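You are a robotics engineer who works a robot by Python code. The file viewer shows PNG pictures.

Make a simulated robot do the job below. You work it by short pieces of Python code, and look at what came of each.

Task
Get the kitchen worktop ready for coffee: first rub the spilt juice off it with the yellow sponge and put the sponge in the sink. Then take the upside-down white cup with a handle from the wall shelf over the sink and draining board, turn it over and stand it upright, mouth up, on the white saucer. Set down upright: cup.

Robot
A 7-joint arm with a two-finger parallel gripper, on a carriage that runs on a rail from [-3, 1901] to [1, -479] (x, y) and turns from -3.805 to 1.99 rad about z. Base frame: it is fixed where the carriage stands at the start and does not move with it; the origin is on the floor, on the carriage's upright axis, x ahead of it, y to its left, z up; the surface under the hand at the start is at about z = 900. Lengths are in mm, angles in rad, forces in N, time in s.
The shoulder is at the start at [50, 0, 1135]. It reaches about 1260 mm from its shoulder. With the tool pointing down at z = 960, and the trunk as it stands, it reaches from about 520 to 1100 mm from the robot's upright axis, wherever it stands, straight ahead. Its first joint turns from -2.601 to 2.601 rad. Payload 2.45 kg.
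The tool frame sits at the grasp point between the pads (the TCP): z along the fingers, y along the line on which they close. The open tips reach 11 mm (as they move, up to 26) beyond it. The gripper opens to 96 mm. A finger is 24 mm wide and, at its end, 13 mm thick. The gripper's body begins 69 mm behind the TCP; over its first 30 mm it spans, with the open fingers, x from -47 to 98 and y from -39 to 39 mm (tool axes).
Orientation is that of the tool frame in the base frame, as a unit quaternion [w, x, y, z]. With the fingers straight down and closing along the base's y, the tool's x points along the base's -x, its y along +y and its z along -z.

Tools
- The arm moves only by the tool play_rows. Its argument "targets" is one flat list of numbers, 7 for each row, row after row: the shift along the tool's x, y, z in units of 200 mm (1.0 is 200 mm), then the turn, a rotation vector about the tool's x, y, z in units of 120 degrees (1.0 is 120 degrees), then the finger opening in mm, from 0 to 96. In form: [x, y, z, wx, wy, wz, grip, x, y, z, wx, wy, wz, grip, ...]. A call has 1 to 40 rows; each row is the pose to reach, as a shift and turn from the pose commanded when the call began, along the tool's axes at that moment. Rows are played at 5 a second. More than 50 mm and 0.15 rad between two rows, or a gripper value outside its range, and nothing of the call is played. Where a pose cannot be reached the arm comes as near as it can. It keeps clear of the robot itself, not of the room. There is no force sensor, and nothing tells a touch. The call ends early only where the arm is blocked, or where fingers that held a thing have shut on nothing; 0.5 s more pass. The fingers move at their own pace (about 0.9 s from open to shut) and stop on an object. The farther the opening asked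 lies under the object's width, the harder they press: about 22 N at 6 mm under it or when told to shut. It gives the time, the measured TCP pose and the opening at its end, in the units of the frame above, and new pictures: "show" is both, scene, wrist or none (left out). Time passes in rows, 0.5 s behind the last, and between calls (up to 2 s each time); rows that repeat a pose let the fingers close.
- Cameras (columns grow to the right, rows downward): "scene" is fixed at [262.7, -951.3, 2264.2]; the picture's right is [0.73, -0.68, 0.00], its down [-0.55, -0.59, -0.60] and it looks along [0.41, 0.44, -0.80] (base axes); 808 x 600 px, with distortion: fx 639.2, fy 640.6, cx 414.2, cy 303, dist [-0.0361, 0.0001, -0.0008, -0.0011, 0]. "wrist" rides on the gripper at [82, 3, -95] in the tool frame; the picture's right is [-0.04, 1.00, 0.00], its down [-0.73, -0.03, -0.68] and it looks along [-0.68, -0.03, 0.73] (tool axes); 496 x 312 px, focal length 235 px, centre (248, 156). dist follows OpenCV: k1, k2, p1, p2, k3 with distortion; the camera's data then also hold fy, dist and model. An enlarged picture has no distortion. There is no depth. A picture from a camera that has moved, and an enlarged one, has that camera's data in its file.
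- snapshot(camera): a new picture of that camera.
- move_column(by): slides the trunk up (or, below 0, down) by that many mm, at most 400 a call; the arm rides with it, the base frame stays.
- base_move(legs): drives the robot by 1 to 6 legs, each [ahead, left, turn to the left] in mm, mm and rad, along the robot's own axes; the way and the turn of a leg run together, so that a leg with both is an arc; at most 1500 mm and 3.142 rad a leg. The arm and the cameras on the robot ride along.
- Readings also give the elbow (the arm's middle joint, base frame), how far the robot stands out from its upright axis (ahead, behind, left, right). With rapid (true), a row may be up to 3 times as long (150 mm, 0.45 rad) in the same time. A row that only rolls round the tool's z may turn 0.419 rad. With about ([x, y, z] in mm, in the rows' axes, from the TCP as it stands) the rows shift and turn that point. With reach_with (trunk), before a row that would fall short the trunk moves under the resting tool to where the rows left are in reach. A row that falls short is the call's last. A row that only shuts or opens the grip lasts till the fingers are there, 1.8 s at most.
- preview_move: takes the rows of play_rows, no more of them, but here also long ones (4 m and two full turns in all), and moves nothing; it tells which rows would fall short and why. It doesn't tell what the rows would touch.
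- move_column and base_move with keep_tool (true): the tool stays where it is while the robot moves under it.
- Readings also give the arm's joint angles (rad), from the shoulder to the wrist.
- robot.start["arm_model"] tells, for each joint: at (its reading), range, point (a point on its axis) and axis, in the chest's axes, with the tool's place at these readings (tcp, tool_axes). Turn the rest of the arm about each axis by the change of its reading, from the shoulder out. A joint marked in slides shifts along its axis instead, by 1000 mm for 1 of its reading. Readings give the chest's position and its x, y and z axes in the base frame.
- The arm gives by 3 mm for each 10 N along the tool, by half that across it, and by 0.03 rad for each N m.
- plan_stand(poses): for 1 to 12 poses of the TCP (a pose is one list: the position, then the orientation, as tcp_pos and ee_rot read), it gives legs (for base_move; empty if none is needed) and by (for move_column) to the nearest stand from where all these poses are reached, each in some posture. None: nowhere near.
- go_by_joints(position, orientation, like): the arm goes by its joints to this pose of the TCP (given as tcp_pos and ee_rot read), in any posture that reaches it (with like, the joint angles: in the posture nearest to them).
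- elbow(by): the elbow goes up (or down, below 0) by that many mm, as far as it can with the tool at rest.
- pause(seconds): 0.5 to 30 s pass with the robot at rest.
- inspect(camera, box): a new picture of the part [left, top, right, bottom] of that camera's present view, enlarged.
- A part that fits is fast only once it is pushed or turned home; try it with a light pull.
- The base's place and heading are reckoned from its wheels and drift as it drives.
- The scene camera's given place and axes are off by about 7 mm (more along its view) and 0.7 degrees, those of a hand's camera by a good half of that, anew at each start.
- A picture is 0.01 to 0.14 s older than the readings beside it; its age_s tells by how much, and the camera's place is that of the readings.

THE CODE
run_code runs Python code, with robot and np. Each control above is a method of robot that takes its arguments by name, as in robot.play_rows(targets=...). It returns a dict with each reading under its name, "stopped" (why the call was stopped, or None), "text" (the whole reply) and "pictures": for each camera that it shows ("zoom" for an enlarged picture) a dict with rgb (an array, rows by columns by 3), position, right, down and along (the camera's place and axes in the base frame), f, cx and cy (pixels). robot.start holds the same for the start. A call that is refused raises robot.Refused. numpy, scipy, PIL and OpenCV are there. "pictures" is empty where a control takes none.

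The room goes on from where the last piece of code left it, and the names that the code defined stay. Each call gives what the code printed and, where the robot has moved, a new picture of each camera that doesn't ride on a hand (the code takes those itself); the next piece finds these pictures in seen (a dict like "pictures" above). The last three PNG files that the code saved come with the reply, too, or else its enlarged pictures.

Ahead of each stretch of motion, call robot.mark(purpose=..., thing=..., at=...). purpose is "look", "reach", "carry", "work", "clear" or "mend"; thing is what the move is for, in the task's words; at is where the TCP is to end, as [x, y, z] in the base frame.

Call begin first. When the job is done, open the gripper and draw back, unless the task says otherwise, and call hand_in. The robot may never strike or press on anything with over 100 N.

Request:
begin()

```text
The code runs in /workdir/runs/start0.
time_s: 0.0
tcp_pos: [884.0, 227.2, 999.2]
ee_rot: [0.0, 0.0, 1.0, 0.0]
opening: 96.2
joint angles: [-0.265, 1.665, 0.216, 0.192, 0.0, -1.665, 0.265]
elbow: [789.5, 199.2, 1210.0]
trunk travel left (down, up): [-640.0, 70.0]
robot x, y, heading: [-3.1, -3.6, -0.001]
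stands out: [932.0, 218.0, 2111.0, 690.0]
chest position: [-1.0, -0.8, 1135.5]
chest axes: [[1.0, 0.0, 0.0], [0.0, 1.0, 0.0], [0.0, 0.0, 1.0]]
at 0 s; pictures: scene
```

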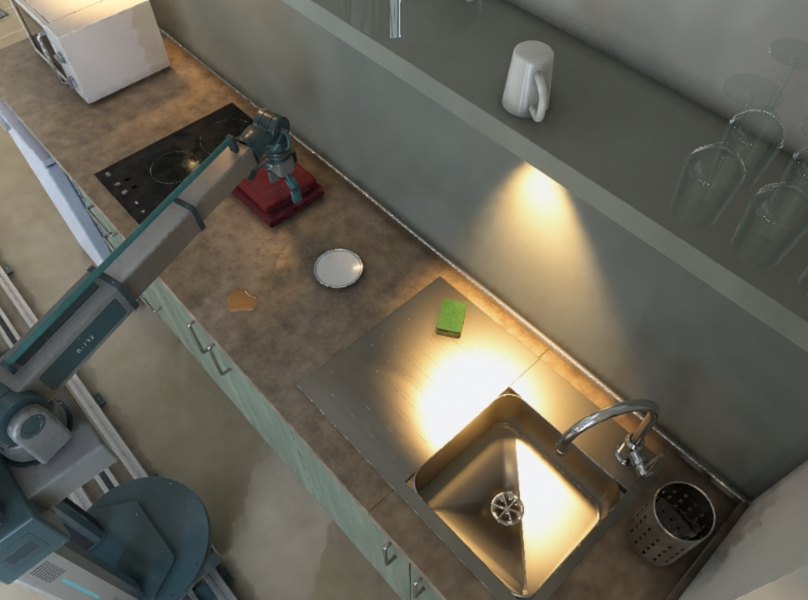

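```python
import json
from PIL import Image
s=robot.start
for k,v in s.items():
    if k!='pictures': print(k, v)
for k,v in s['pictures'].items():
    print(k,{a:b for a,b in v.items() if a!='rgb'})
r=robot.snapshot(camera='wrist')
print(r['text'])
w=r['pictures']['wrist']
print({a:b for a,b in w.items() if a!='rgb'})
Image.fromarray(w['rgb']).resize((992,624)).save('w.png')
z=robot.inspect(camera='scene',box=[460,20,600,140]);Image.fromarray(z['pictures']['zoom']['rgb']).save('z1.png')
print({a:b for a,b in z['pictures']['zoom'].items() if a!='rgb'})
z=robot.inspect(camera='scene',box=[400,270,510,360]);Image.fromarray(z['pictures']['zoom']['rgb']).save('z2.png')
```

```text
stopped None
text time_s: 0.0
tcp_pos: [884.0, 227.2, 999.2]
ee_rot: [0.0, 0.0, 1.0, 0.0]
opening: 96.2
joint angles: [-0.265, 1.665, 0.216, 0.192, 0.0, -1.665, 0.265]
elbow: [789.5, 199.2, 1210.0]
trunk travel left (down, up): [-640.0, 70.0]
robot x, y, heading: [-3.1, -3.6, -0.001]
stands out: [932.0, 218.0, 2111.0, 690.0]
chest position: [-1.0, -0.8, 1135.5]
chest axes: [[1.0, 0.0, 0.0], [0.0, 1.0, 0.0], [0.0, 0.0, 1.0]]
time_s 0.0
tcp_pos [884.0, 227.2, 999.2]
ee_rot [0.0, 0.0, 1.0, 0.0]
opening 96.2
joint angles [-0.265, 1.665, 0.216, 0.192, 0.0, -1.665, 0.265]
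elbow [789.5, 199.2, 1210.0]
trunk travel left (down, up) [-640.0, 70.0]
robot x, y, heading [-3.1, -3.6, -0.001]
stands out [932.0, 218.0, 2111.0, 690.0]
chest position [-1.0, -0.8, 1135.5]
chest axes [[1.0, 0.0, 0.0], [0.0, 1.0, 0.0], [0.0, 0.0, 1.0]]
arm_model {'at': [-0.26616, 1.66487, 0.21677, 0.19216, 0.0, -1.66487, 0.26599], 'range': [[-2.56563, 2.56563], [0.66323, 2.40855], [0.0, 0.29671], [0.0, 0.29671], [-2.86234, 2.86234], [-2.00713, 2.00713], [-3.00197, 3.00197]], 'point': [[50.0, 0.0, -130.0], [50.0, 0.0, 0.0], [584.7, 145.8, 52.3], [788.6, 201.3, 72.2], [788.6, 201.3, 72.2], [884.6, 227.5, 81.6], [884.6, 227.5, 16.6]], 'axis': [[0.0, 0.0, -1.0], [0.263, -0.9648, 0.0], [0.9605, 0.2618, 0.094], [0.9605, 0.2618, 0.094], [0.9605, 0.2618, 0.094], [0.263, -0.9648, 0.0001], [0.0, -0.0001, -1.0]], 'slides': [False, False, True, True, False, False, False], 'tcp': [884.6, 227.5, -135.0], 'tool_axes': [[-1.0, -0.0001, 0.0], [-0.0001, 1.0, -0.0001], [0.0, -0.0001, -1.0]]}
scene {'position': array([ 262.7, -951.3, 2264.2]), 'right': array([ 0.732 , -0.6813,  0.    ]), 'down': array([-0.5462, -0.5868, -0.5978]), 'along': array([ 0.4073,  0.4376, -0.8017]), 'f': 639.2, 'cx': 414.2, 'cy': 303.0, 'fy': 640.6, 'dist': array([-0.0361,  0.0001, -0.0008, -0.0011,  0.    ]), 'model': 'radial', 'age_s': 0.057}
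wrist {'position': array([ 801.9,  231.2, 1094.1]), 'right': array([ 0.0391,  0.9992, -0.0011]), 'down': array([ 0.7343, -0.028 ,  0.6783]), 'along': array([ 0.6778, -0.0273, -0.7347]), 'f': 234.6, 'cx': 248.0, 'cy': 156.0, 'age_s': 0.03}
taken
{'position': array([ 801.9,  231.2, 1094.1]), 'right': array([ 0.0391,  0.9992, -0.0011]), 'down': array([ 0.7343, -0.028 ,  0.6783]), 'along': array([ 0.6778, -0.0273, -0.7347]), 'f': 234.6, 'cx': 248.0, 'cy': 156.0, 'age_s': 0.03}
{'position': array([ 262.7, -951.3, 2264.2]), 'right': array([ 0.732 , -0.6813,  0.    ]), 'down': array([-0.5462, -0.5868, -0.5978]), 'along': array([ 0.4073,  0.4376, -0.8017]), 'f': 3153.8, 'cx': -173.1, 'cy': 1407.0, 'age_s': 0.057}
at 0 s; pictures: w.png, z1.png, z2.png
```

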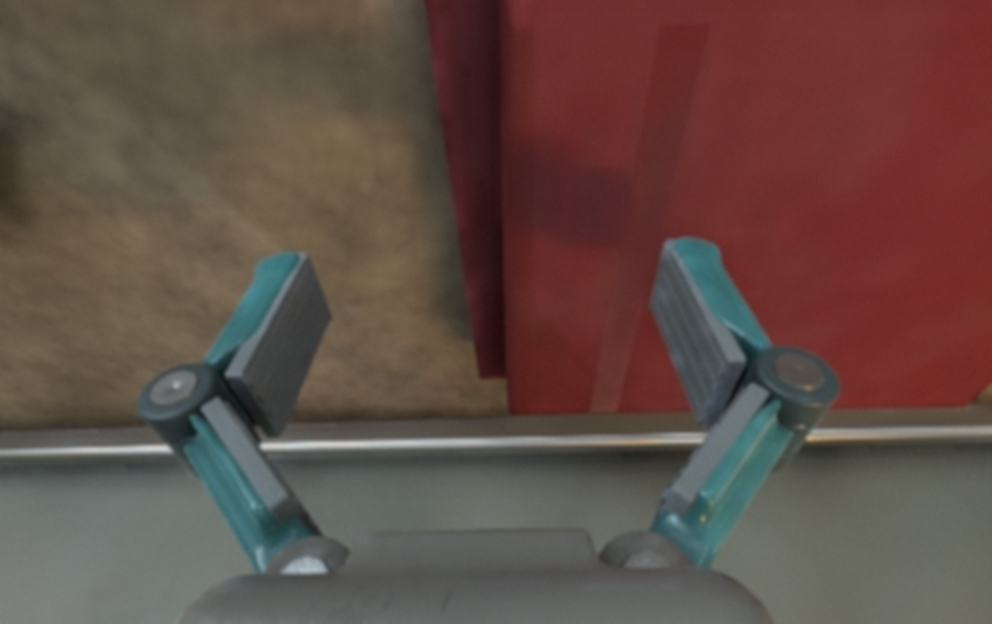

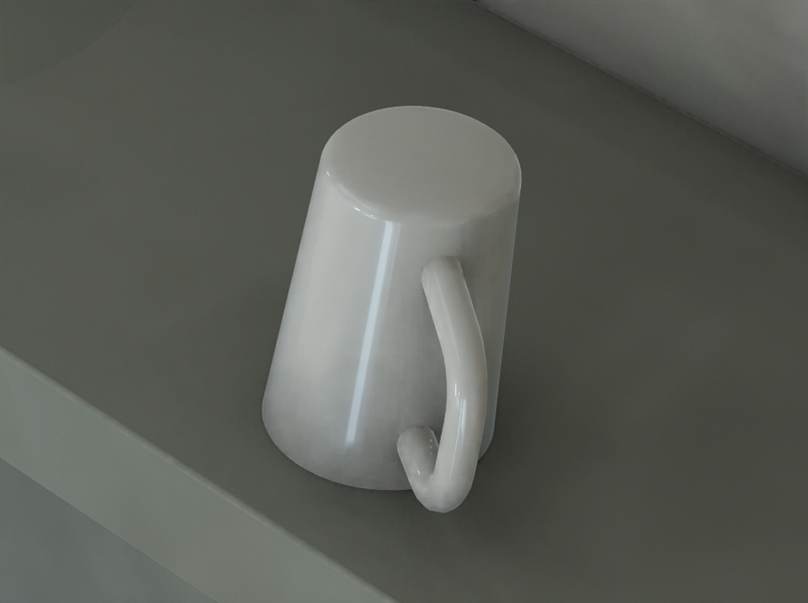

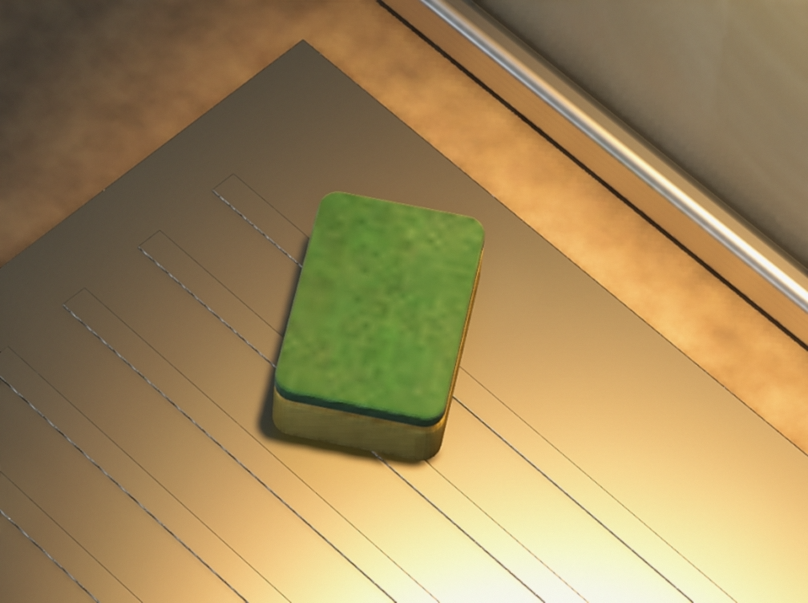

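```python
import cv2
from scipy.spatial.transform import Rotation as Rot
def ray(p,u,v):
    fy=p.get('fy',p['f'])
    if 'dist' in p:
        K=np.array([[p['f'],0,p['cx']],[0,fy,p['cy']],[0,0,1.]])
        x,y=cv2.undistortPoints(np.array([[[u,v]]],float),K,np.array(p['dist'])).ravel()
    else: x,y=(u-p['cx'])/p['f'],(v-p['cy'])/fy
    d=x*np.array(p['right'])+y*np.array(p['down'])+np.array(p['along'])
    return np.array(p['position'],float),d/np.linalg.norm(d)
def hit(p,u,v,val,ax=2):
    o,d=ray(p,u,v); return o+d*(val-o[ax])/d[ax]
def proj(p,P):
    q=np.atleast_2d(np.array(P,float))-p['position']
    z=q@p['along'];x=q@p['right']/z;y=q@p['down']/z
    if 'dist' in p:
        k1,k2,p1,p2,k3=p['dist'];r2=x*x+y*y;s=1+k1*r2+k2*r2*r2+k3*r2**3
        x,y=x*s+2*p1*x*y+p2*(r2+2*x*x),y*s+p1*(r2+2*y*y)+2*p2*x*y
    return np.c_[p['cx']+p['f']*x,p['cy']+p.get('fy',p['f'])*y]
np.set_printoptions(precision=3,suppress=True,linewidth=150)
S=s['pictures']['scene']
def zoom(box,name=None,cam='scene'):
    z=robot.inspect(camera=cam,box=box)['pictures']['zoom']
    if name: Image.fromarray(z['rgb']).save(name)
    return z
zsp=z['pictures']['zoom']
for n,(u,v) in dict(spill=(242,300),saucer=(338,268),sponge=(451,317),drain=(507,508),boardcorner1=(441,277),boardcorner2=(299,386),sinkc1=(508,387),sinkc2=(405,482),sinkc3=(628,491),wall1=(445,255),wall2=(745,500),edge1=(160,278),edge2=(370,512),tapbase=(628,458),red1=(272,226),red2=(325,193)).items():
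    print(n,hit(S,u,v,900))
for uv in [(325,187),(489,217),(441,424),(273,388)]: print(hit(zsp,*uv,930))
zspill=zoom([200,265,290,335],'z1.png')
zsau=zoom([290,232,390,307],'z2.png')
zsink=zoom([390,360,710,600],'z3.png')
```

```text
spill [625.191 114.508 900.   ]
saucer [883.337  25.925 900.   ]
sponge [ 995.249 -305.79   900.   ]
drain [ 727.172 -746.537  900.   ]
boardcorner1 [1070.178 -191.765  900.   ]
boardcorner2 [ 579.664 -199.816  900.   ]
sinkc1 [ 949.528 -547.917  900.   ]
sinkc2 [ 605.588 -553.242  900.   ]
sinkc3 [ 949.362 -904.143  900.   ]
wall1 [1134.178 -142.523  900.   ]
wall2 [ 1120.428 -1094.97    900.   ]
edge1 [501.508 332.889 900.   ]
edge2 [ 505.423 -551.355  900.   ]
tapbase [1012.659 -858.04   900.   ]
red1 [842.16  282.465 900.   ]
red2 [1041.36   285.369  900.   ]
[1007.637 -262.853  930.   ]
[1044.044 -316.73   930.   ]
[ 961.244 -372.121  930.   ]
[ 926.496 -317.41   930.   ]
at 0 s; pictures: z1.png, z2.png, z3.png
```

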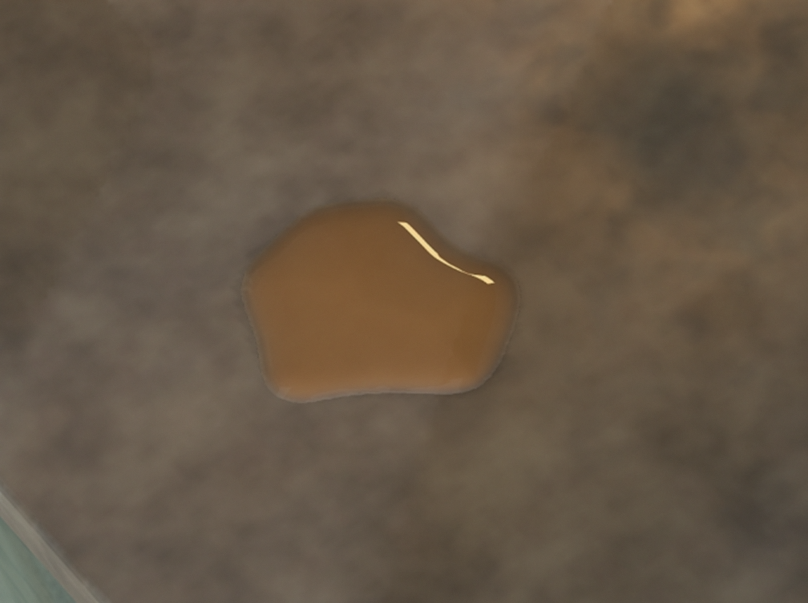

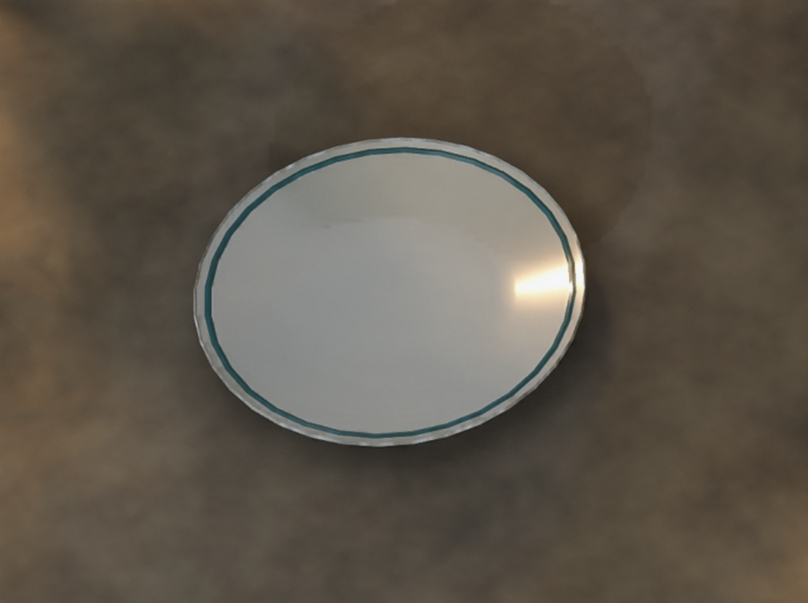

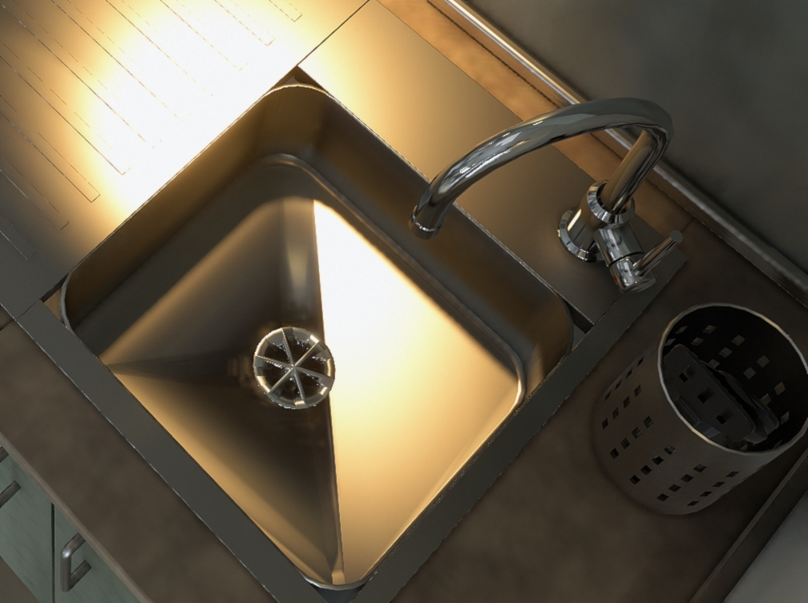

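```python
zsh=zoom([280,0,808,392],'z1.png')
zarm=zoom([190,90,370,230],'z2.png')
zarm2=zoom([0,180,500,600],'z3.png')
```

```text
at 0 s; pictures: z1.png, z2.png, z3.png
```

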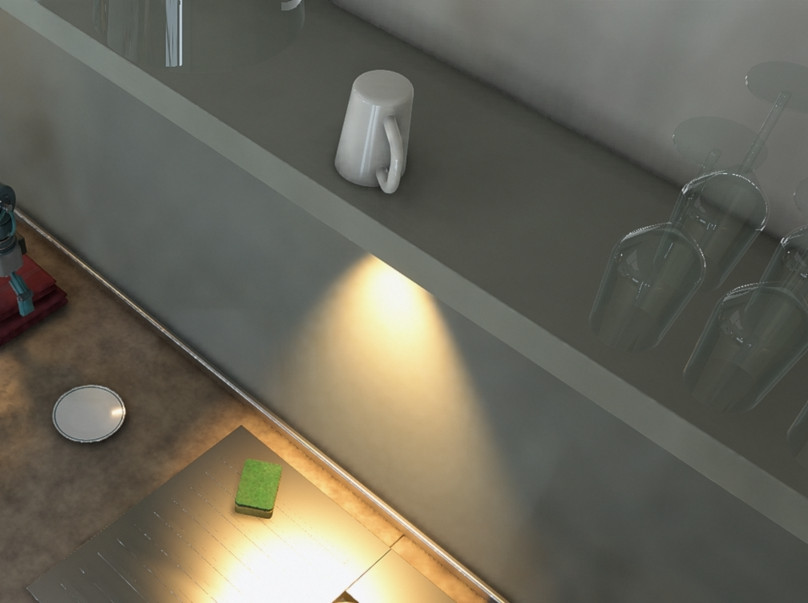

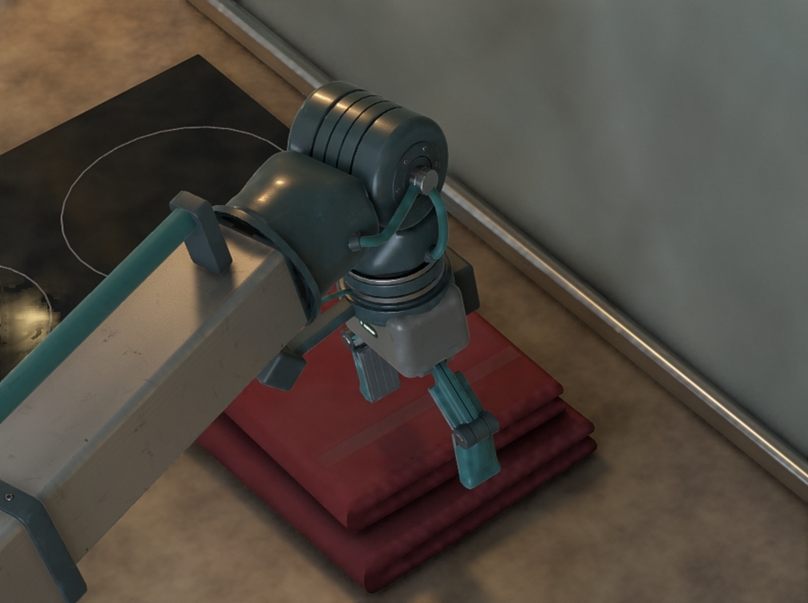

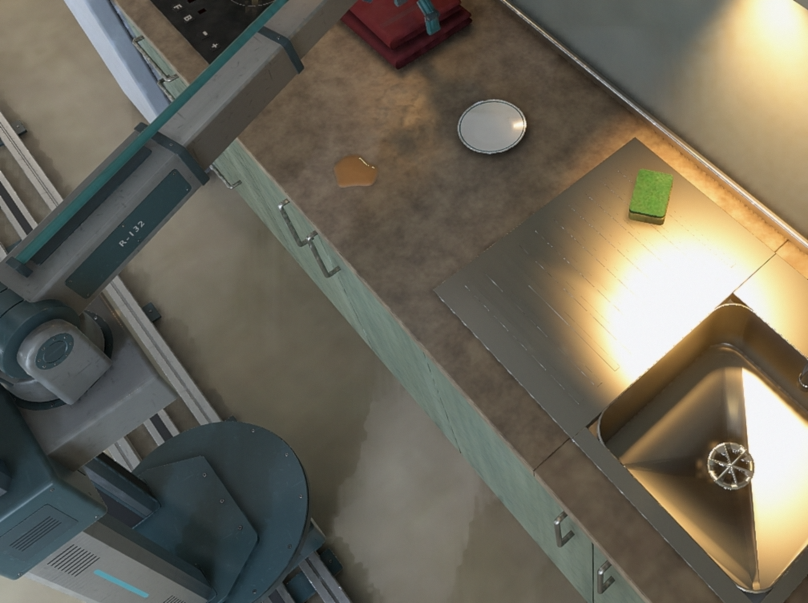

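```python
zc=zoom([460,20,600,140])
for uv in [(480,3),(808,178)]: print('back edge',hit(zc,*uv,1135,0))
for uv in [(333,2),(680,185)]: print('back edge',hit(zsh,*uv,1135,0))
for zz in (1450,1500):
    print(zz)
    for uv in [(0,347),(392,602)]: print('front top',hit(zc,*uv,zz))
    xf=hit(zc,0,347,zz)[0]
    print('front bottom',hit(zc,0,459,xf,0),hit(zc,218,602,xf,0))
    for uv in [(35,0),(808,520)]: print('front top',hit(zsh,*uv,zz))
    P=np.array([hit(zc,*uv,zz) for uv in [(262,410),(272,443),(300,467),(340,485),(380,490),(410,488),(482,456),(492,438)]])
    A=np.c_[2*P[:,:2],np.ones(len(P))];c=np.linalg.lstsq(A,(P[:,:2]**2).sum(1),rcond=None)[0];print('rim',c[:2],np.sqrt(c[2]+c[0]**2+c[1]**2))
    for h in (90,100,110,120):
        P=np.array([hit(zc,*uv,zz+h) for uv in [(322,160),(340,128),(375,110),(415,105),(460,114),(500,138),(521,178),(500,213),(440,226),(375,218),(335,190)]])
        A=np.c_[2*P[:,:2],np.ones(len(P))];c=np.linalg.lstsq(A,(P[:,:2]**2).sum(1),rcond=None)[0];print('top',h,c[:2],np.sqrt(c[2]+c[0]**2+c[1]**2))
print(proj(zarm,[[884,227.2-48-6,999.2-11],[884,227.2+48+6,999.2-11],[884,227,1216]]))
W0=w
for uv in [(0,431),(992,408),(0,455),(992,432)]: print(hit(W0,uv[0]/2,uv[1]/2,900))
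```

```text
back edge [1135.    -344.697 1681.711]
back edge [1135.    -483.878 1679.063]
back edge [1135.    -240.254 1684.012]
back edge [1135.    -698.776 1677.237]
1450
front top [1117.934 -141.636 1450.   ]
front top [1112.979 -367.657 1450.   ]
front bottom [1117.934 -145.097 1394.496] [1117.934 -276.639 1393.374]
front top [1129.357  388.104 1450.   ]
front top [1079.483 -977.001 1450.   ]
rim [1198.808 -284.812] 48.38066568201964
top 90 [1234.968 -260.678] 41.900708791222684
top 100 [1221.542 -270.214] 41.32212954804454
top 110 [1208.117 -279.751] 40.743550304846984
top 120 [1194.692 -289.287] 40.164971061696555
1500
front top [1065.414 -191.357 1500.   ]
front top [1060.763 -403.499 1500.   ]
front bottom [1065.414 -194.606 1447.905] [1065.414 -318.07  1446.852]
front top [1076.136  305.851 1500.   ]
front top [1029.325 -975.423 1500.   ]
rim [1141.322 -325.741] 45.409610309710764
top 90 [1167.841 -308.36 ] 39.00781257533529
top 100 [1154.415 -317.896] 38.42923333212186
top 110 [1140.99  -327.432] 37.85065408895566
top 120 [1127.565 -336.969] 37.272074845787735
[[499.569 548.618]
 [401.445 462.83 ]
 [389.868 227.958]]
[1086.29  -145.823  900.   ]
[1084.518  563.838  900.   ]
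[1118.859 -171.181  900.   ]
[1114.917  583.866  900.   ]
at 0 s; pictures: 011_zoom.png
```

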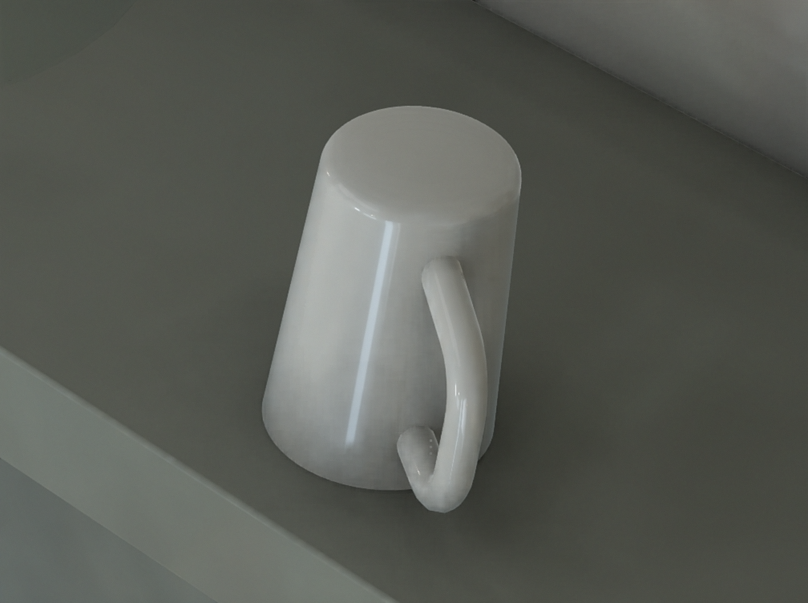

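```python
def mosaic(k=4):
    M=np.zeros((640*k,860*k,3),np.uint8)
    F=639.2*k;CX=440*k;CY=320*k
    for i in range(5):
        for j in range(5):
            l=int(i*(808-202)/4);t=int(j*(600-150)/4)
            z=zoom([l,t,l+202,t+150])
            sc=F/z['f']
            A=np.array([[sc,0,CX-sc*z['cx']],[0,sc,CY-sc*z['cy']]])
            im=cv2.warpAffine(z['rgb'],A,(860*k,640*k),flags=cv2.INTER_LINEAR)
            m=cv2.warpAffine(np.ones(z['rgb'].shape[:2],np.float32),A,(860*k,640*k))>0.999
            M[m]=im[m]
    return dict(rgb=M,f=F,cx=CX,cy=CY,position=S['position'],right=S['right'],down=S['down'],along=S['along'])
M0=mosaic()
Image.fromarray(M0['rgb']).resize((1720,1280),Image.LANCZOS).save('m.png')
```

```text
at 0 s; pictures: m.png
```

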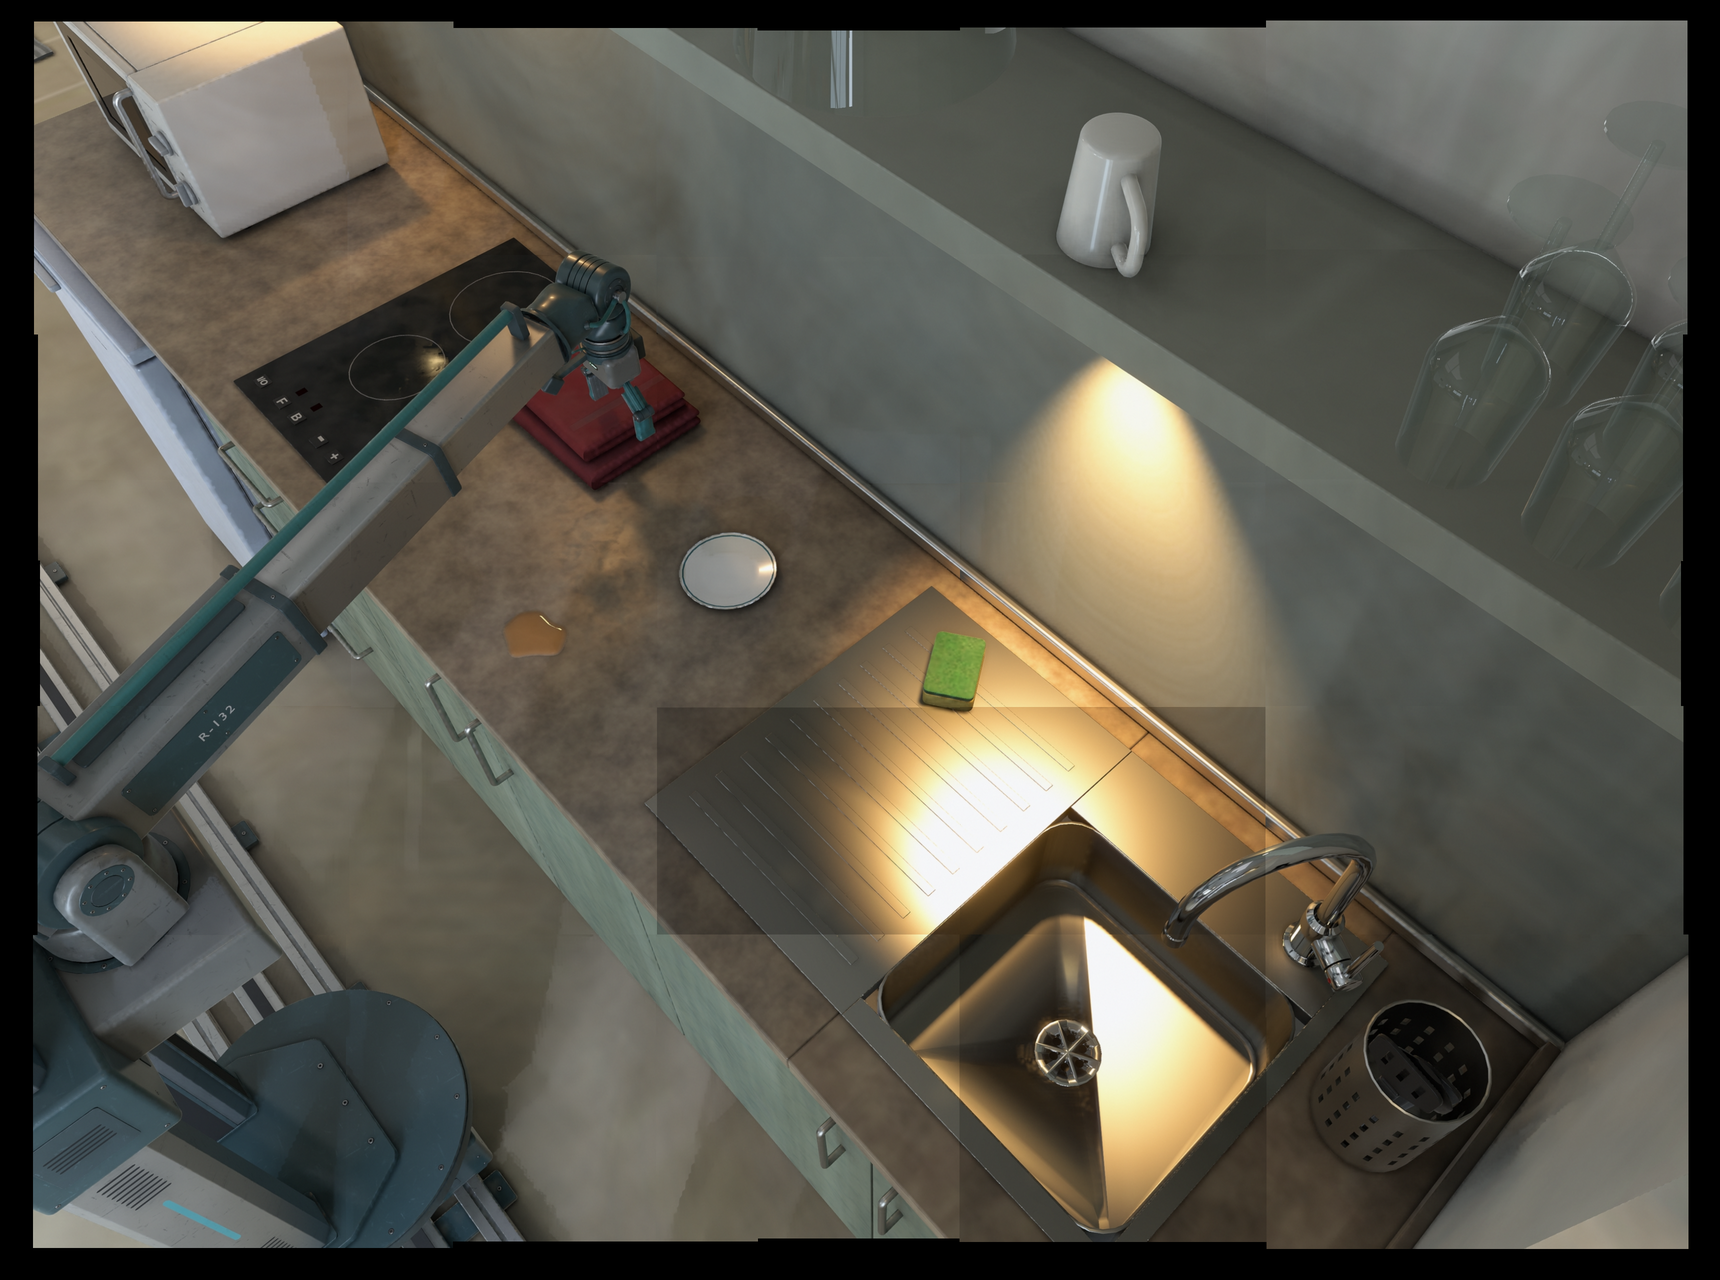

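```python
from scipy.optimize import least_squares
from scipy.ndimage import map_coordinates, gaussian_filter
def refine(img,a,b,w=8,n=60,ridge=False):
    a=np.array(a,float);b=np.array(b,float);d=(b-a)/np.linalg.norm(b-a);nn=np.array([-d[1],d[0]])
    pts=[]
    ss=np.arange(-w,w+.01,.25)
    for t in np.linspace(0.03,.97,n):
        c=a+(b-a)*t
        prof=0
        for e in range(-4,5):
            P=c+e*d+ss[:,None]*nn
            prof=prof+np.stack([map_coordinates(img[...,k],[P[:,1],P[:,0]],order=1) for k in range(3)],1)
        g=-prof.sum(1) if ridge else np.linalg.norm(np.gradient(prof,axis=0),axis=1)
        pts.append(c+ss[np.argmax(g)]*nn)
    pts=np.array(pts)
    vx,vy,x0,y0=cv2.fitLine(pts.astype(np.float32),cv2.DIST_L1,0,.01,.01).ravel()
    v=np.array([vx,vy]);p0=np.array([x0,y0])
    res=(pts-p0)@np.array([-vy,vx])
    return p0+v*((a-p0)@v),p0+v*((b-p0)@v),np.median(abs(res))
img=gaussian_filter(M0['rgb'].astype(np.float32),(1,1,0))
L=[(1,(615,32),(1680,739),0),(1,(670,32),(1680,678),0),(1,(932,587),(1260,858),0),(1,(645,805),(1050,1237),0),(1,(365,589),(935,1236),0),
(0,(234,381),(514,238),0),(0,(645,805),(932,587),0),(0,(1418,1244),(1563,1048),0),(2,(1567,1045),(1685,956),0),(2,(632,895),(686,1036),1)]
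LL=[]
for ax,a,b,rd in L:
    A,B,e=refine(img,np.array(a)*2,np.array(b)*2,ridge=rd);LL.append((ax,A,B));print(ax,A/2,B/2,e)
def adj(p,x):
    q=dict(p);R=Rot.from_rotvec(x[:3]).as_matrix()
    for k in('right','down','along'):q[k]=R@p[k]
    q['position']=p['position']+x[3:6];return q
def lres(x,yaw=0):
    p=adj(M0,x);out=[]
    E=Rot.from_rotvec([0,0,yaw]).as_matrix()
    for ax,A,B in LL:
        n=np.cross(ray(p,*A)[1],ray(p,*B)[1]);out.append(n@E[:,ax]*M0['f'])
    return np.array(out)
f=least_squares(lambda x:lres(np.r_[x,0,0,0]),np.zeros(3));print(np.degrees(f.x),f.fun)
X=np.r_[f.x,0,0,0]
print(proj(adj(zarm,X),[[884,227.2-48-6,999.2-11],[884,227.2+48,999.2-11],[884,227,1216]]))
print(proj(adj(M0,X),[[0,0,100],[0,0,150],[50,0,1135]])/2)
zg=zoom([245,130,325,215],'z1.png')
print(proj(adj(zg,X),[[884-12,227.2-48,999.2-11],[884+12,227.2-48,999.2-11],[884-12,227.2+48,999.2-11],[884+12,227.2+48,999.2-11]]))
```

```text
1 [614.818  32.273] [1679.484  739.776] 0.07701963740138545
1 [670.968  30.494] [1679.425  678.894] 0.09094746410608967
1 [932.545 586.338] [1260.922  856.881] 0.18388691496235987
1 [645.43  804.599] [1049.311 1237.643] 0.10364829282043797
1 [367.186 587.084] [ 935.5   1235.562] 1.7857350801706482
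0 [233.672 380.359] [513.527 237.077] 0.059321801478505534
0 [643.521 803.044] [931.035 585.724] 0.16825957249523005
0 [1416.508 1242.872] [1563.499 1048.377] 0.11373083248577834
2 [1565.656 1043.15 ] [1685.193  956.266] 0.08333557447348355
2 [631.919 895.03 ] [ 684.632 1036.51 ] 0.08749641871052571
[-0.879  1.     0.022] [ 0.177 -0.112 -1.653 -2.997  3.844  0.096  1.162  1.922 -0.994  1.386]
[[503.422 484.846]
 [409.895 403.268]
 [391.481 161.442]]
[[ 363.175 1155.119]
 [ 352.698 1147.21 ]
 [  55.33   851.304]]
[[496.262 521.166]
 [545.395 490.902]
 [351.274 393.872]
 [400.054 364.954]]
at 0 s; pictures: z1.png
```

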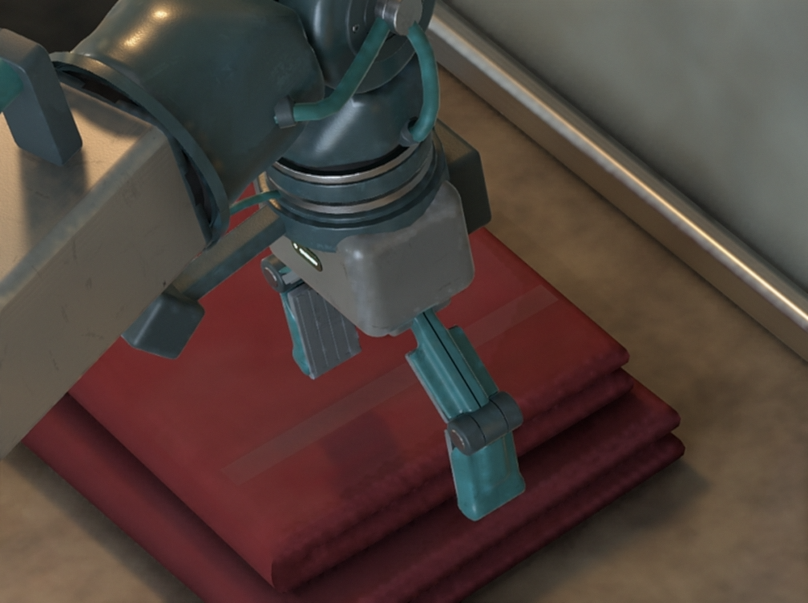

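```python
OBS=[(zg,(313,378),[884-12,227.2+48,999.2-11]),(zg,(360,351),[884+12,227.2+48,999.2-11]),(zg,(500,505),[884,227.2-48-11,999.2-10])]
def calres(x):
    out=list(lres(x,0.0017)/2)
    for p,uv,P in OBS:
        q=adj(p,x);d=np.linalg.norm(P-q['position'])
        out+=list((proj(q,P)[0]-uv)*d/p['f']/1.0)
    t=x[3:6]
    out+=[t@S['right']/7,t@S['down']/7,t@S['along']/12]
    return np.array(out)
f=least_squares(calres,X,x_scale=[.01]*3+[10]*3);X=f.x;print(np.degrees(X[:3]),X[3:],f.fun)
def circ(P):
    A=np.c_[2*P[:,:2],np.ones(len(P))];c=np.linalg.lstsq(A,(P[:,:2]**2).sum(1),rcond=None)[0];return c[:2],np.sqrt(c[2]+c[0]**2+c[1]**2)
def report():
    C=np.array([hit(adj(zsp,X),*uv,930) for uv in [(325,187),(489,217),(441,424),(273,388)]]);print('sponge',C,C.mean(0))
    print('sponge h',hit(adj(zsp,X),355,407,930),hit(adj(zsp,X),353,449,901))
    C=np.array([hit(adj(zspill,X),*uv,900) for uv in [(244,280),(310,212),(385,200),(505,262),(519,300),(480,387),(290,402),(266,380)]]);print('spill',C)
    print('saucer',circ(np.array([hit(adj(zsau,X),*uv,915) for uv in [(193,305),(400,137),(585,275),(380,446)]])))
    m=adj(M0,X)
    for n,uv in dict(sink1=(1071,807),sink2=(863,998),sink3=(1312,1018),edge=(790,1058),upstand=(1148,732),corner=(1563,1048)).items(): print(n,hit(m,uv[0]*2,uv[1]*2,900))
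    print('drain',hit(m,1067*2,1052*2,750))
report()
zw=zoom([100,90,400,260],'z1.png','wrist')
print(zw['rgb'].shape,proj(zw,[[884-12,227.2-48,999.2-11],[884+12,227.2-48,999.2-11],[884-12,227.2+48,999.2-11],[884+12,227.2+48,999.2-11]]))
```

```text
[-0.976  0.872  0.05 ] [ 9.255 -5.231 -9.933] [-0.214 -0.406 -0.752 -1.076  2.6    0.332  0.586  0.662 -0.356  0.317 -0.183  0.42   0.773 -0.363 -0.391  0.019  1.477  0.565  0.787]
sponge [[ 978.403 -306.383  930.   ]
 [1014.18  -358.771  930.   ]
 [ 934.491 -412.011  930.   ]
 [ 900.279 -358.726  930.   ]] [ 956.838 -358.973  930.   ]
sponge h [ 916.587 -385.257  930.   ] [ 917.035 -385.526  901.   ]
spill [[578.881  95.708 900.   ]
 [607.995 103.776 900.   ]
 [627.435  91.985 900.   ]
 [640.865  47.387 900.   ]
 [635.771  32.68  900.   ]
 [608.697  14.031 900.   ]
 [563.936  48.141 900.   ]
 [563.146  59.812 900.   ]]
saucer (array([849.552, -36.951]), np.float64(65.27949234105567))
sink1 [ 928.17 -584.86  900.  ]
sink2 [ 590.028 -588.006  900.   ]
sink3 [ 928.543 -932.416  900.   ]
edge [ 489.925 -583.386  900.   ]
upstand [1075.409 -579.516  900.   ]
corner [ 1096.877 -1132.748   900.   ]
drain [ 757.015 -758.139  750.   ]
(312, 496, 3) [[ 94.419  66.749]
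 [114.06  121.133]
 [391.032  57.127]
 [376.669 113.641]]
at 0 s; pictures: z1.png
```

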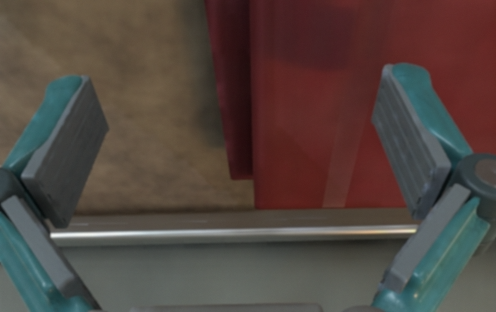

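```python
from scipy.spatial.transform import Slerp
def q2R(q): return Rot.from_quat([q[1],q[2],q[3],q[0]])
def R2q(R):
    q=R.as_quat();return [float(q[3]),float(q[0]),float(q[1]),float(q[2])]
DOWN=q2R([0,0,1,0])
def Rz(d): return Rot.from_rotvec([0,0,np.radians(d)])
ST={}
def upd(r,cmd=None):
    ST['r']=r;ST['p']=np.array(r['tcp_pos']);ST['R']=q2R(r['ee_rot'])
    ST['cp'],ST['cR']=(ST['p'],ST['R']) if cmd is None else cmd
    print(r['stopped'],'t',r['time_s'],'tcp',r['tcp_pos'],r['ee_rot'],'open',r['opening'],'j',r['joint angles'],'base',r['robot x, y, heading'],'chest',r['chest position'])
def torows(poses):
    rows=[]
    for p,R,g in poses:
        rows+=list(ST['cR'].inv().apply(np.array(p)-ST['cp'])/200)+list((ST['cR'].inv()*R).as_rotvec()/np.radians(120))+[g]
    return [float(v) for v in rows]
def play(poses,**kw):
    r=robot.play_rows(targets=torows(poses),**kw)
    upd(r,None if r['stopped'] else (np.array(poses[-1][0],float),poses[-1][1]))
    if r['stopped']: print(r['text'])
    ST['g']=poses[-1][2]
    return r
def path(wps,step=40,astep=0.12,smooth=0.0,start=None,ease=True):
    # wps: (p,R,g) ; corners rounded, eased at both ends
    W=[start or (ST['cp'],ST['cR'],ST['g'])]+list(wps)
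    P=np.array([w[0] for w in W],float);G=np.array([w[2] for w in W],float)
    cost=[max(np.linalg.norm(P[i+1]-P[i])/step,(W[i][1].inv()*W[i+1][1]).magnitude()/astep,1e-3) for i in range(len(W)-1)]
    T=np.r_[0,np.cumsum(cost)];sl=Slerp(T,Rot.concatenate([w[1] for w in W]))
    n=int(np.ceil(T[-1]+(1 if ease else 0)));wt=np.ones(n)
    if ease and n>1: wt[0]=wt[-1]=.5
    ts=np.cumsum(wt)/wt.sum()*T[-1];out=[]
    for t in ts:
        t=min(t,T[-1]);h=min(smooth,t,T[-1]-t);tt=np.linspace(t-h,t+h,9)
        out.append((np.array([np.interp(tt,T,P[:,k]).mean() for k in range(3)]),sl(t),float(np.interp(t,T,G))))
    return out
def wrist(name=None,k=2):
    p=robot.snapshot(camera='wrist')['pictures']['wrist'];p['tp']=ST['p'].copy();p['tR']=ST['R']
    if name: Image.fromarray(p['rgb']).resize((496*k,312*k),Image.BICUBIC).save(name)
    return p
upd(s);ST['g']=96
robot.mark(purpose='reach',thing='yellow sponge',at=[957,-359,932])
r=robot.base_move(legs=[[0,-380,0]]);upd(r)
W1=wrist('w.png')
```

```text
None t 0.0 tcp [884.0, 227.2, 999.2] [0.0, 0.0, 1.0, 0.0] open 96.2 j [-0.265, 1.665, 0.216, 0.192, 0.0, -1.665, 0.265] base [-3.1, -3.6, -0.001] chest [-1.0, -0.8, 1135.5]
None t 2.6 tcp [885.7, -145.6, 1000.2] [-0.001, -0.003, 1.0, 0.001] open 96.2 j [-0.265, 1.665, 0.216, 0.192, 0.0, -1.665, 0.265] base [2.2, -379.8, 0.007] chest [1.2, -379.2, 1135.5]
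at 3 s; pictures: scene, w.png
```

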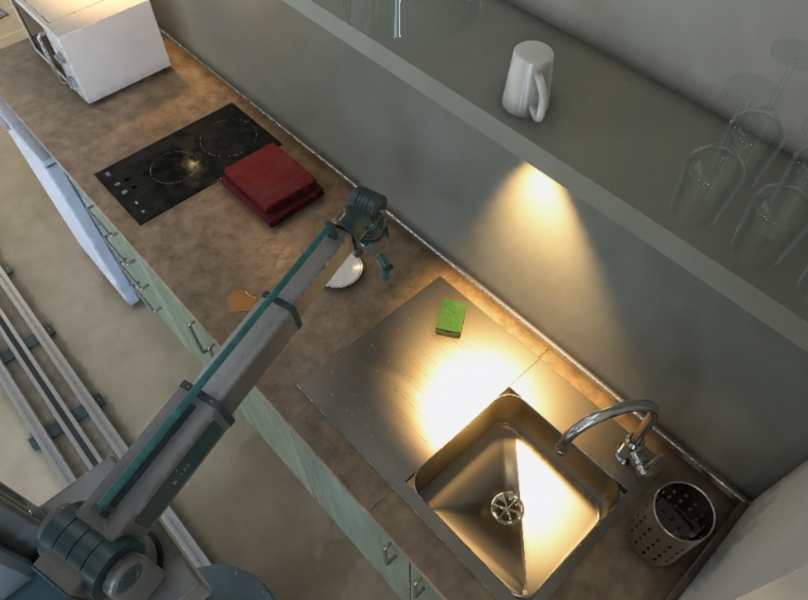

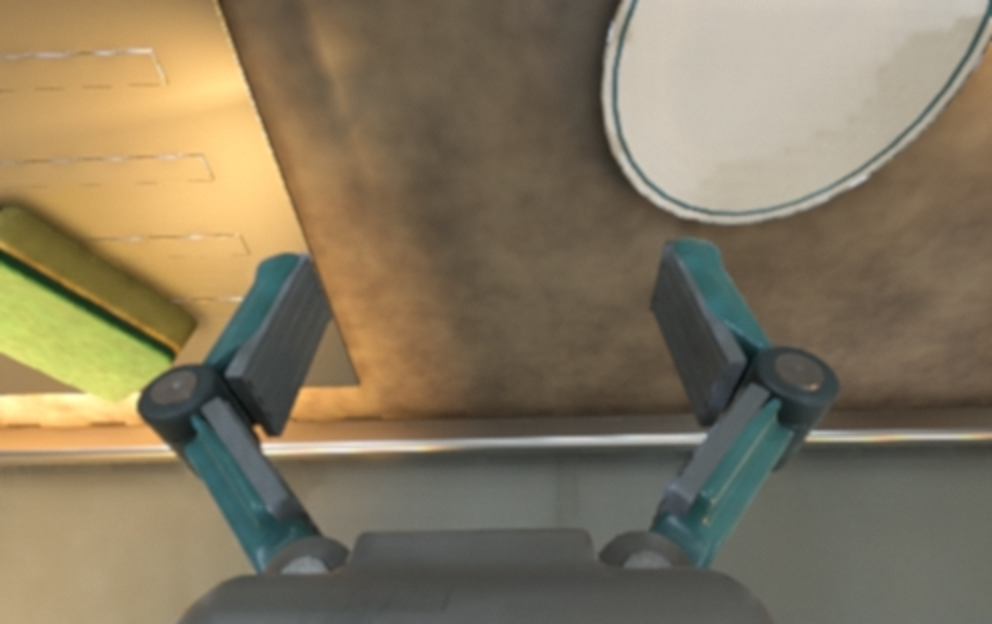

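```python
print('board corner',hit(W1,359/2,384/2,901),hit(adj(zsp,X),303,40,901))
print('edge',hit(W1,218/2,0,901),hit(adj(M0,X),644*2,804*2,901))
print('saucer',circ(np.array([hit(W1,u/2,v/2,915) for u,v in [(619,0),(601,90),(615,160),(660,207),(740,224),(850,188),(940,118),(990,47)]])))
print('sponge',hit(W1,0,251/2,930),hit(W1,172/2,360/2,930))
zg1=zoom([345,205,425,290],'z1.png')
def tips(p,R,op=96): return p+R.apply([[12,-op/2,11],[-12,-op/2,11],[12,op/2,11],[-12,op/2,11],[0,-op/2-11,10]])
print(proj(adj(zg1,X),tips(ST['p'],ST['R'])))
POSE1=(ST['p'],ST['R'])
```

```text
board corner [1041.851 -241.827  901.   ] [1038.159 -234.379  901.   ]
edge [ 829.29 -241.24  901.  ] [ 558.299 -236.634  901.   ]
saucer (array([852.062, -41.578]), np.float64(66.3271550788151))
sponge [ 910.784 -359.013  930.   ] [ 982.247 -321.064  930.   ]
[[386.883 533.575]
 [437.767 496.656]
 [209.598 378.724]
 [260.265 343.614]
 [433.219 531.462]]
at 3 s; pictures: z1.png
```

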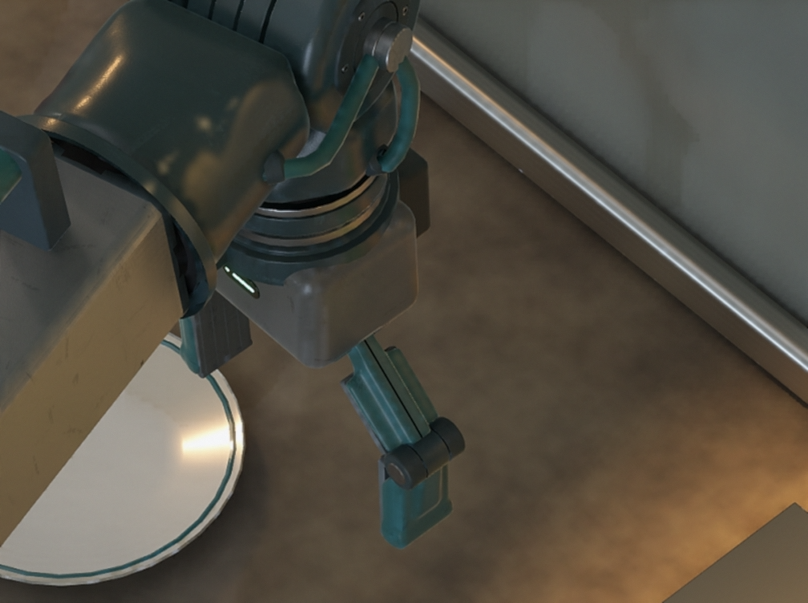

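```python
T=tips(*POSE1)
OBS+= [(zg1,(203,377),T[2]),(zg1,(251,343),T[3]),(zg1,(428,529),T[4])]
Rs=Rz(33.8)*DOWN
robot.mark(purpose='reach',thing='yellow sponge',at=[959,-361,933])
r=play(path([([959,-361,980],Rs,96)]))
W2=wrist('w.png')
zg2=zoom([410,255,500,345],'z1.png')
POSE2=(ST['p'],ST['R'])
print(proj(adj(zg2,X),tips(*POSE2)))
```

```text
None t 4.6 tcp [956.1, -360.4, 980.7] [0.001, -0.289, 0.957, 0.001] open 96.2 j [-0.012, 1.639, 0.236, 0.213, 0.003, -1.637, -0.571] base [2.2, -380.3, 0.007] chest [1.2, -379.3, 1135.5]
[[512.006 396.747]
 [524.024 344.067]
 [253.876 345.976]
 [267.993 294.155]
 [547.989 374.558]]
at 5 s; pictures: scene, w.png, z1.png
```

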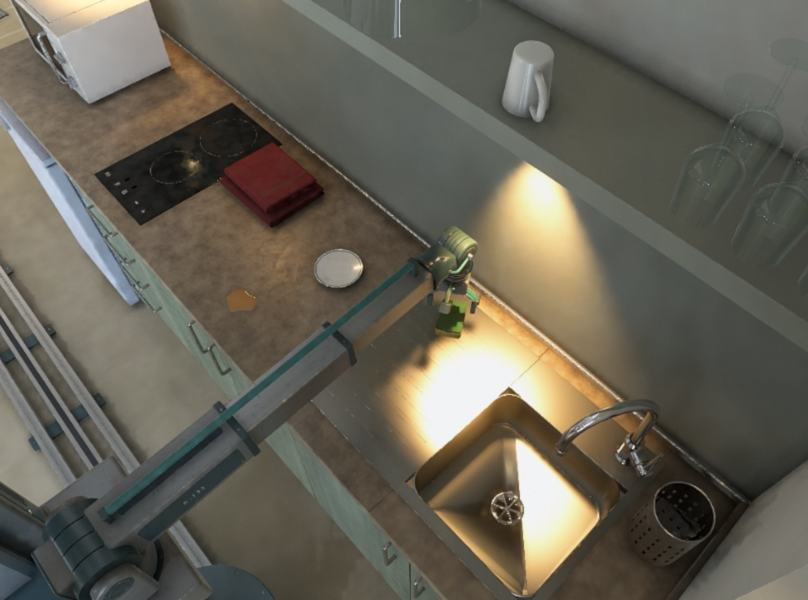

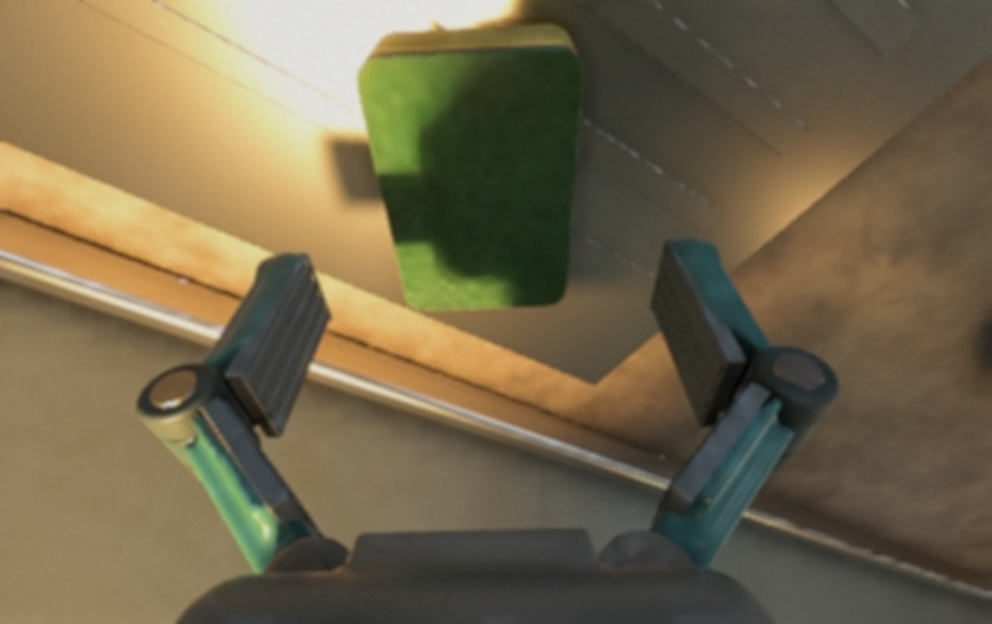

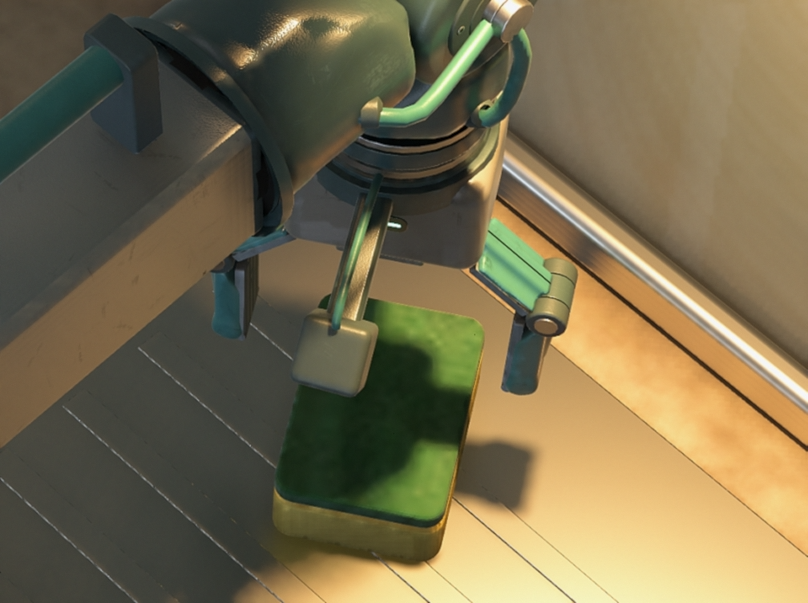

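```python
T=tips(*POSE2)
OBS+=[(zg2,(502,391),T[0]),(zg2,(245,338),T[2])]
W0['tp']=np.array([884,227.2,999.2]);W0['tR']=DOWN
zw['tp']=W0['tp'];zw['tR']=DOWN
def adjw(p,y):
    return adj(p,np.r_[p['tR'].apply(y[:3]),p['tR'].apply(y[3:6])])
def cal(p,x=None):
    x=XX if x is None else x
    return adjw(p,x[6:12]) if 'tp' in p else adj(p,x[:6])
def tri(obs,x=None):
    A=np.zeros((3,3));b=np.zeros(3);rs=[]
    for p,uv in obs:
        o,d=ray(cal(p,x),*uv);M=np.eye(3)-np.outer(d,d);A+=M;b+=M@o;rs.append((o,M))
    P=np.linalg.solve(A,b);return P,np.concatenate([M@(P-o) for o,M in rs])
T=tips(W0['tp'],DOWN)
OBS+=[(zw,(89,76),T[0]),(zw,(109,128),T[1]),(zw,(385,65),T[2]),(zw,(372,120),T[3])]
h=lambda u,v:(u/2-.25,v/2-.25)
TIE=[[(W1,h(359,384)),(W2,h(594,384)),(zsp,(303,40))],
[(W2,h(410,312)),(zsp,(489,217))],[(W2,h(562,304)),(zsp,(325,187))],[(W2,h(356,56)),(zsp,(441,424))],[(W2,h(585,45)),(zsp,(273,388))]]
def calres(x):
    out=list(lres(x[:6],x[12])/2)
    for p,uv,P in OBS:
        q=cal(p,x);d=np.linalg.norm(P-q['position'])
        out+=list((proj(q,P)[0]-uv)*d/p['f']/(0.5 if 'tp' in p else 1.2))
    for t in TIE: out+=list(tri(t,x)[1])
    t=x[3:6]
    out+=[t@S['right']/7,t@S['down']/7,t@S['along']/12]+list(x[6:9]/0.008)+list(x[9:12]/4)+[x[12]/0.006]
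    return np.array(out)
f=least_squares(calres,np.r_[X,np.zeros(7)],x_scale=[.01]*3+[10]*3+[.01]*3+[10]*3+[.01]);XX=f.x;X=XX[:6]
print(np.degrees(XX[:3]),XX[3:6],np.degrees(XX[6:9]),XX[9:12],XX[12],f.fun)
for t in TIE: print(tri(t)[0])
print(np.mean([tri(t)[0] for t in TIE[1:]],0))
report()
```

```text
[-0.99   0.89  -0.012] [  3.982 -14.073   1.146] [-0.377 -0.194 -0.177] [2.28  0.918 1.837] 0.0005913251587228909 [-0.409 -0.598 -0.811 -1.115  2.555  0.268  0.541  0.674 -0.317  0.347 -0.424  0.837  0.227  0.243 -1.034  0.107  0.38  -0.561  1.055 -0.818 -0.618
 -0.813 -0.616 -0.59  -0.205  0.328 -0.129 -0.831 -0.017  0.167  0.02   0.014 -0.651  0.217  0.255  0.191  0.222 -0.301  0.295  0.011  0.047 -0.486
 -0.233  0.145  0.314  0.223 -0.145 -0.314 -0.223 -0.409  0.358 -0.043  0.409 -0.358  0.043  0.241 -0.07   0.092 -0.241  0.07  -0.092 -0.24   0.505
  0.114  0.24  -0.505 -0.114  1.786  0.771 -0.455 -0.822 -0.424 -0.387  0.57   0.229  0.459  0.099]
[1039.835 -238.757  899.879]
[1014.237 -364.883  931.131]
[ 985.185 -306.285  919.462]
[ 934.06  -417.84   930.846]
[ 898.232 -366.505  934.829]
[ 957.929 -363.878  929.067]
sponge [[ 979.131 -311.111  930.   ]
 [1015.141 -363.959  930.   ]
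 [ 934.77  -417.525  930.   ]
 [ 900.337 -363.773  930.   ]] [ 957.345 -364.092  930.   ]
sponge h [ 916.75  -390.535  930.   ] [ 917.08  -390.914  901.   ]
spill [[576.767  94.48  900.   ]
 [606.117 102.571 900.   ]
 [625.697  90.664 900.   ]
 [639.186  45.705 900.   ]
 [634.037  30.891 900.   ]
 [606.732  12.134 900.   ]
 [561.656  46.567 900.   ]
 [560.872  58.329 900.   ]]
saucer (array([849.465, -39.473]), np.float64(65.78824571633497))
sink1 [ 928.104 -591.828  900.   ]
sink2 [ 587.293 -594.6    900.   ]
sink3 [ 928.144 -942.149  900.   ]
edge [ 486.396 -589.824  900.   ]
upstand [1076.493 -586.617  900.   ]
corner [ 1097.61  -1144.274   900.   ]
drain [ 754.998 -766.482  750.   ]
at 5 s; pictures: none, as the robot has not moved
```

```python
ST['cp']=np.array([956.7,-360.5,980.5])
pg=np.array([957.5,-364,933])
P=path([(pg,Rs,84)],step=25)+[(pg,Rs,52)]
r=play(P)
W3=wrist('w.png')
z=zoom([410,265,500,355],'z1.png')
```

```text
None t 6.2 tcp [957.6, -366.5, 934.1] [0.001, -0.289, 0.957, 0.001] open 54.4 j [-0.007, 1.588, 0.234, 0.211, 0.003, -1.587, -0.578] base [2.2, -380.3, 0.007] chest [1.0, -379.4, 1135.5]
at 6 s; pictures: scene, w.png, z1.png
```

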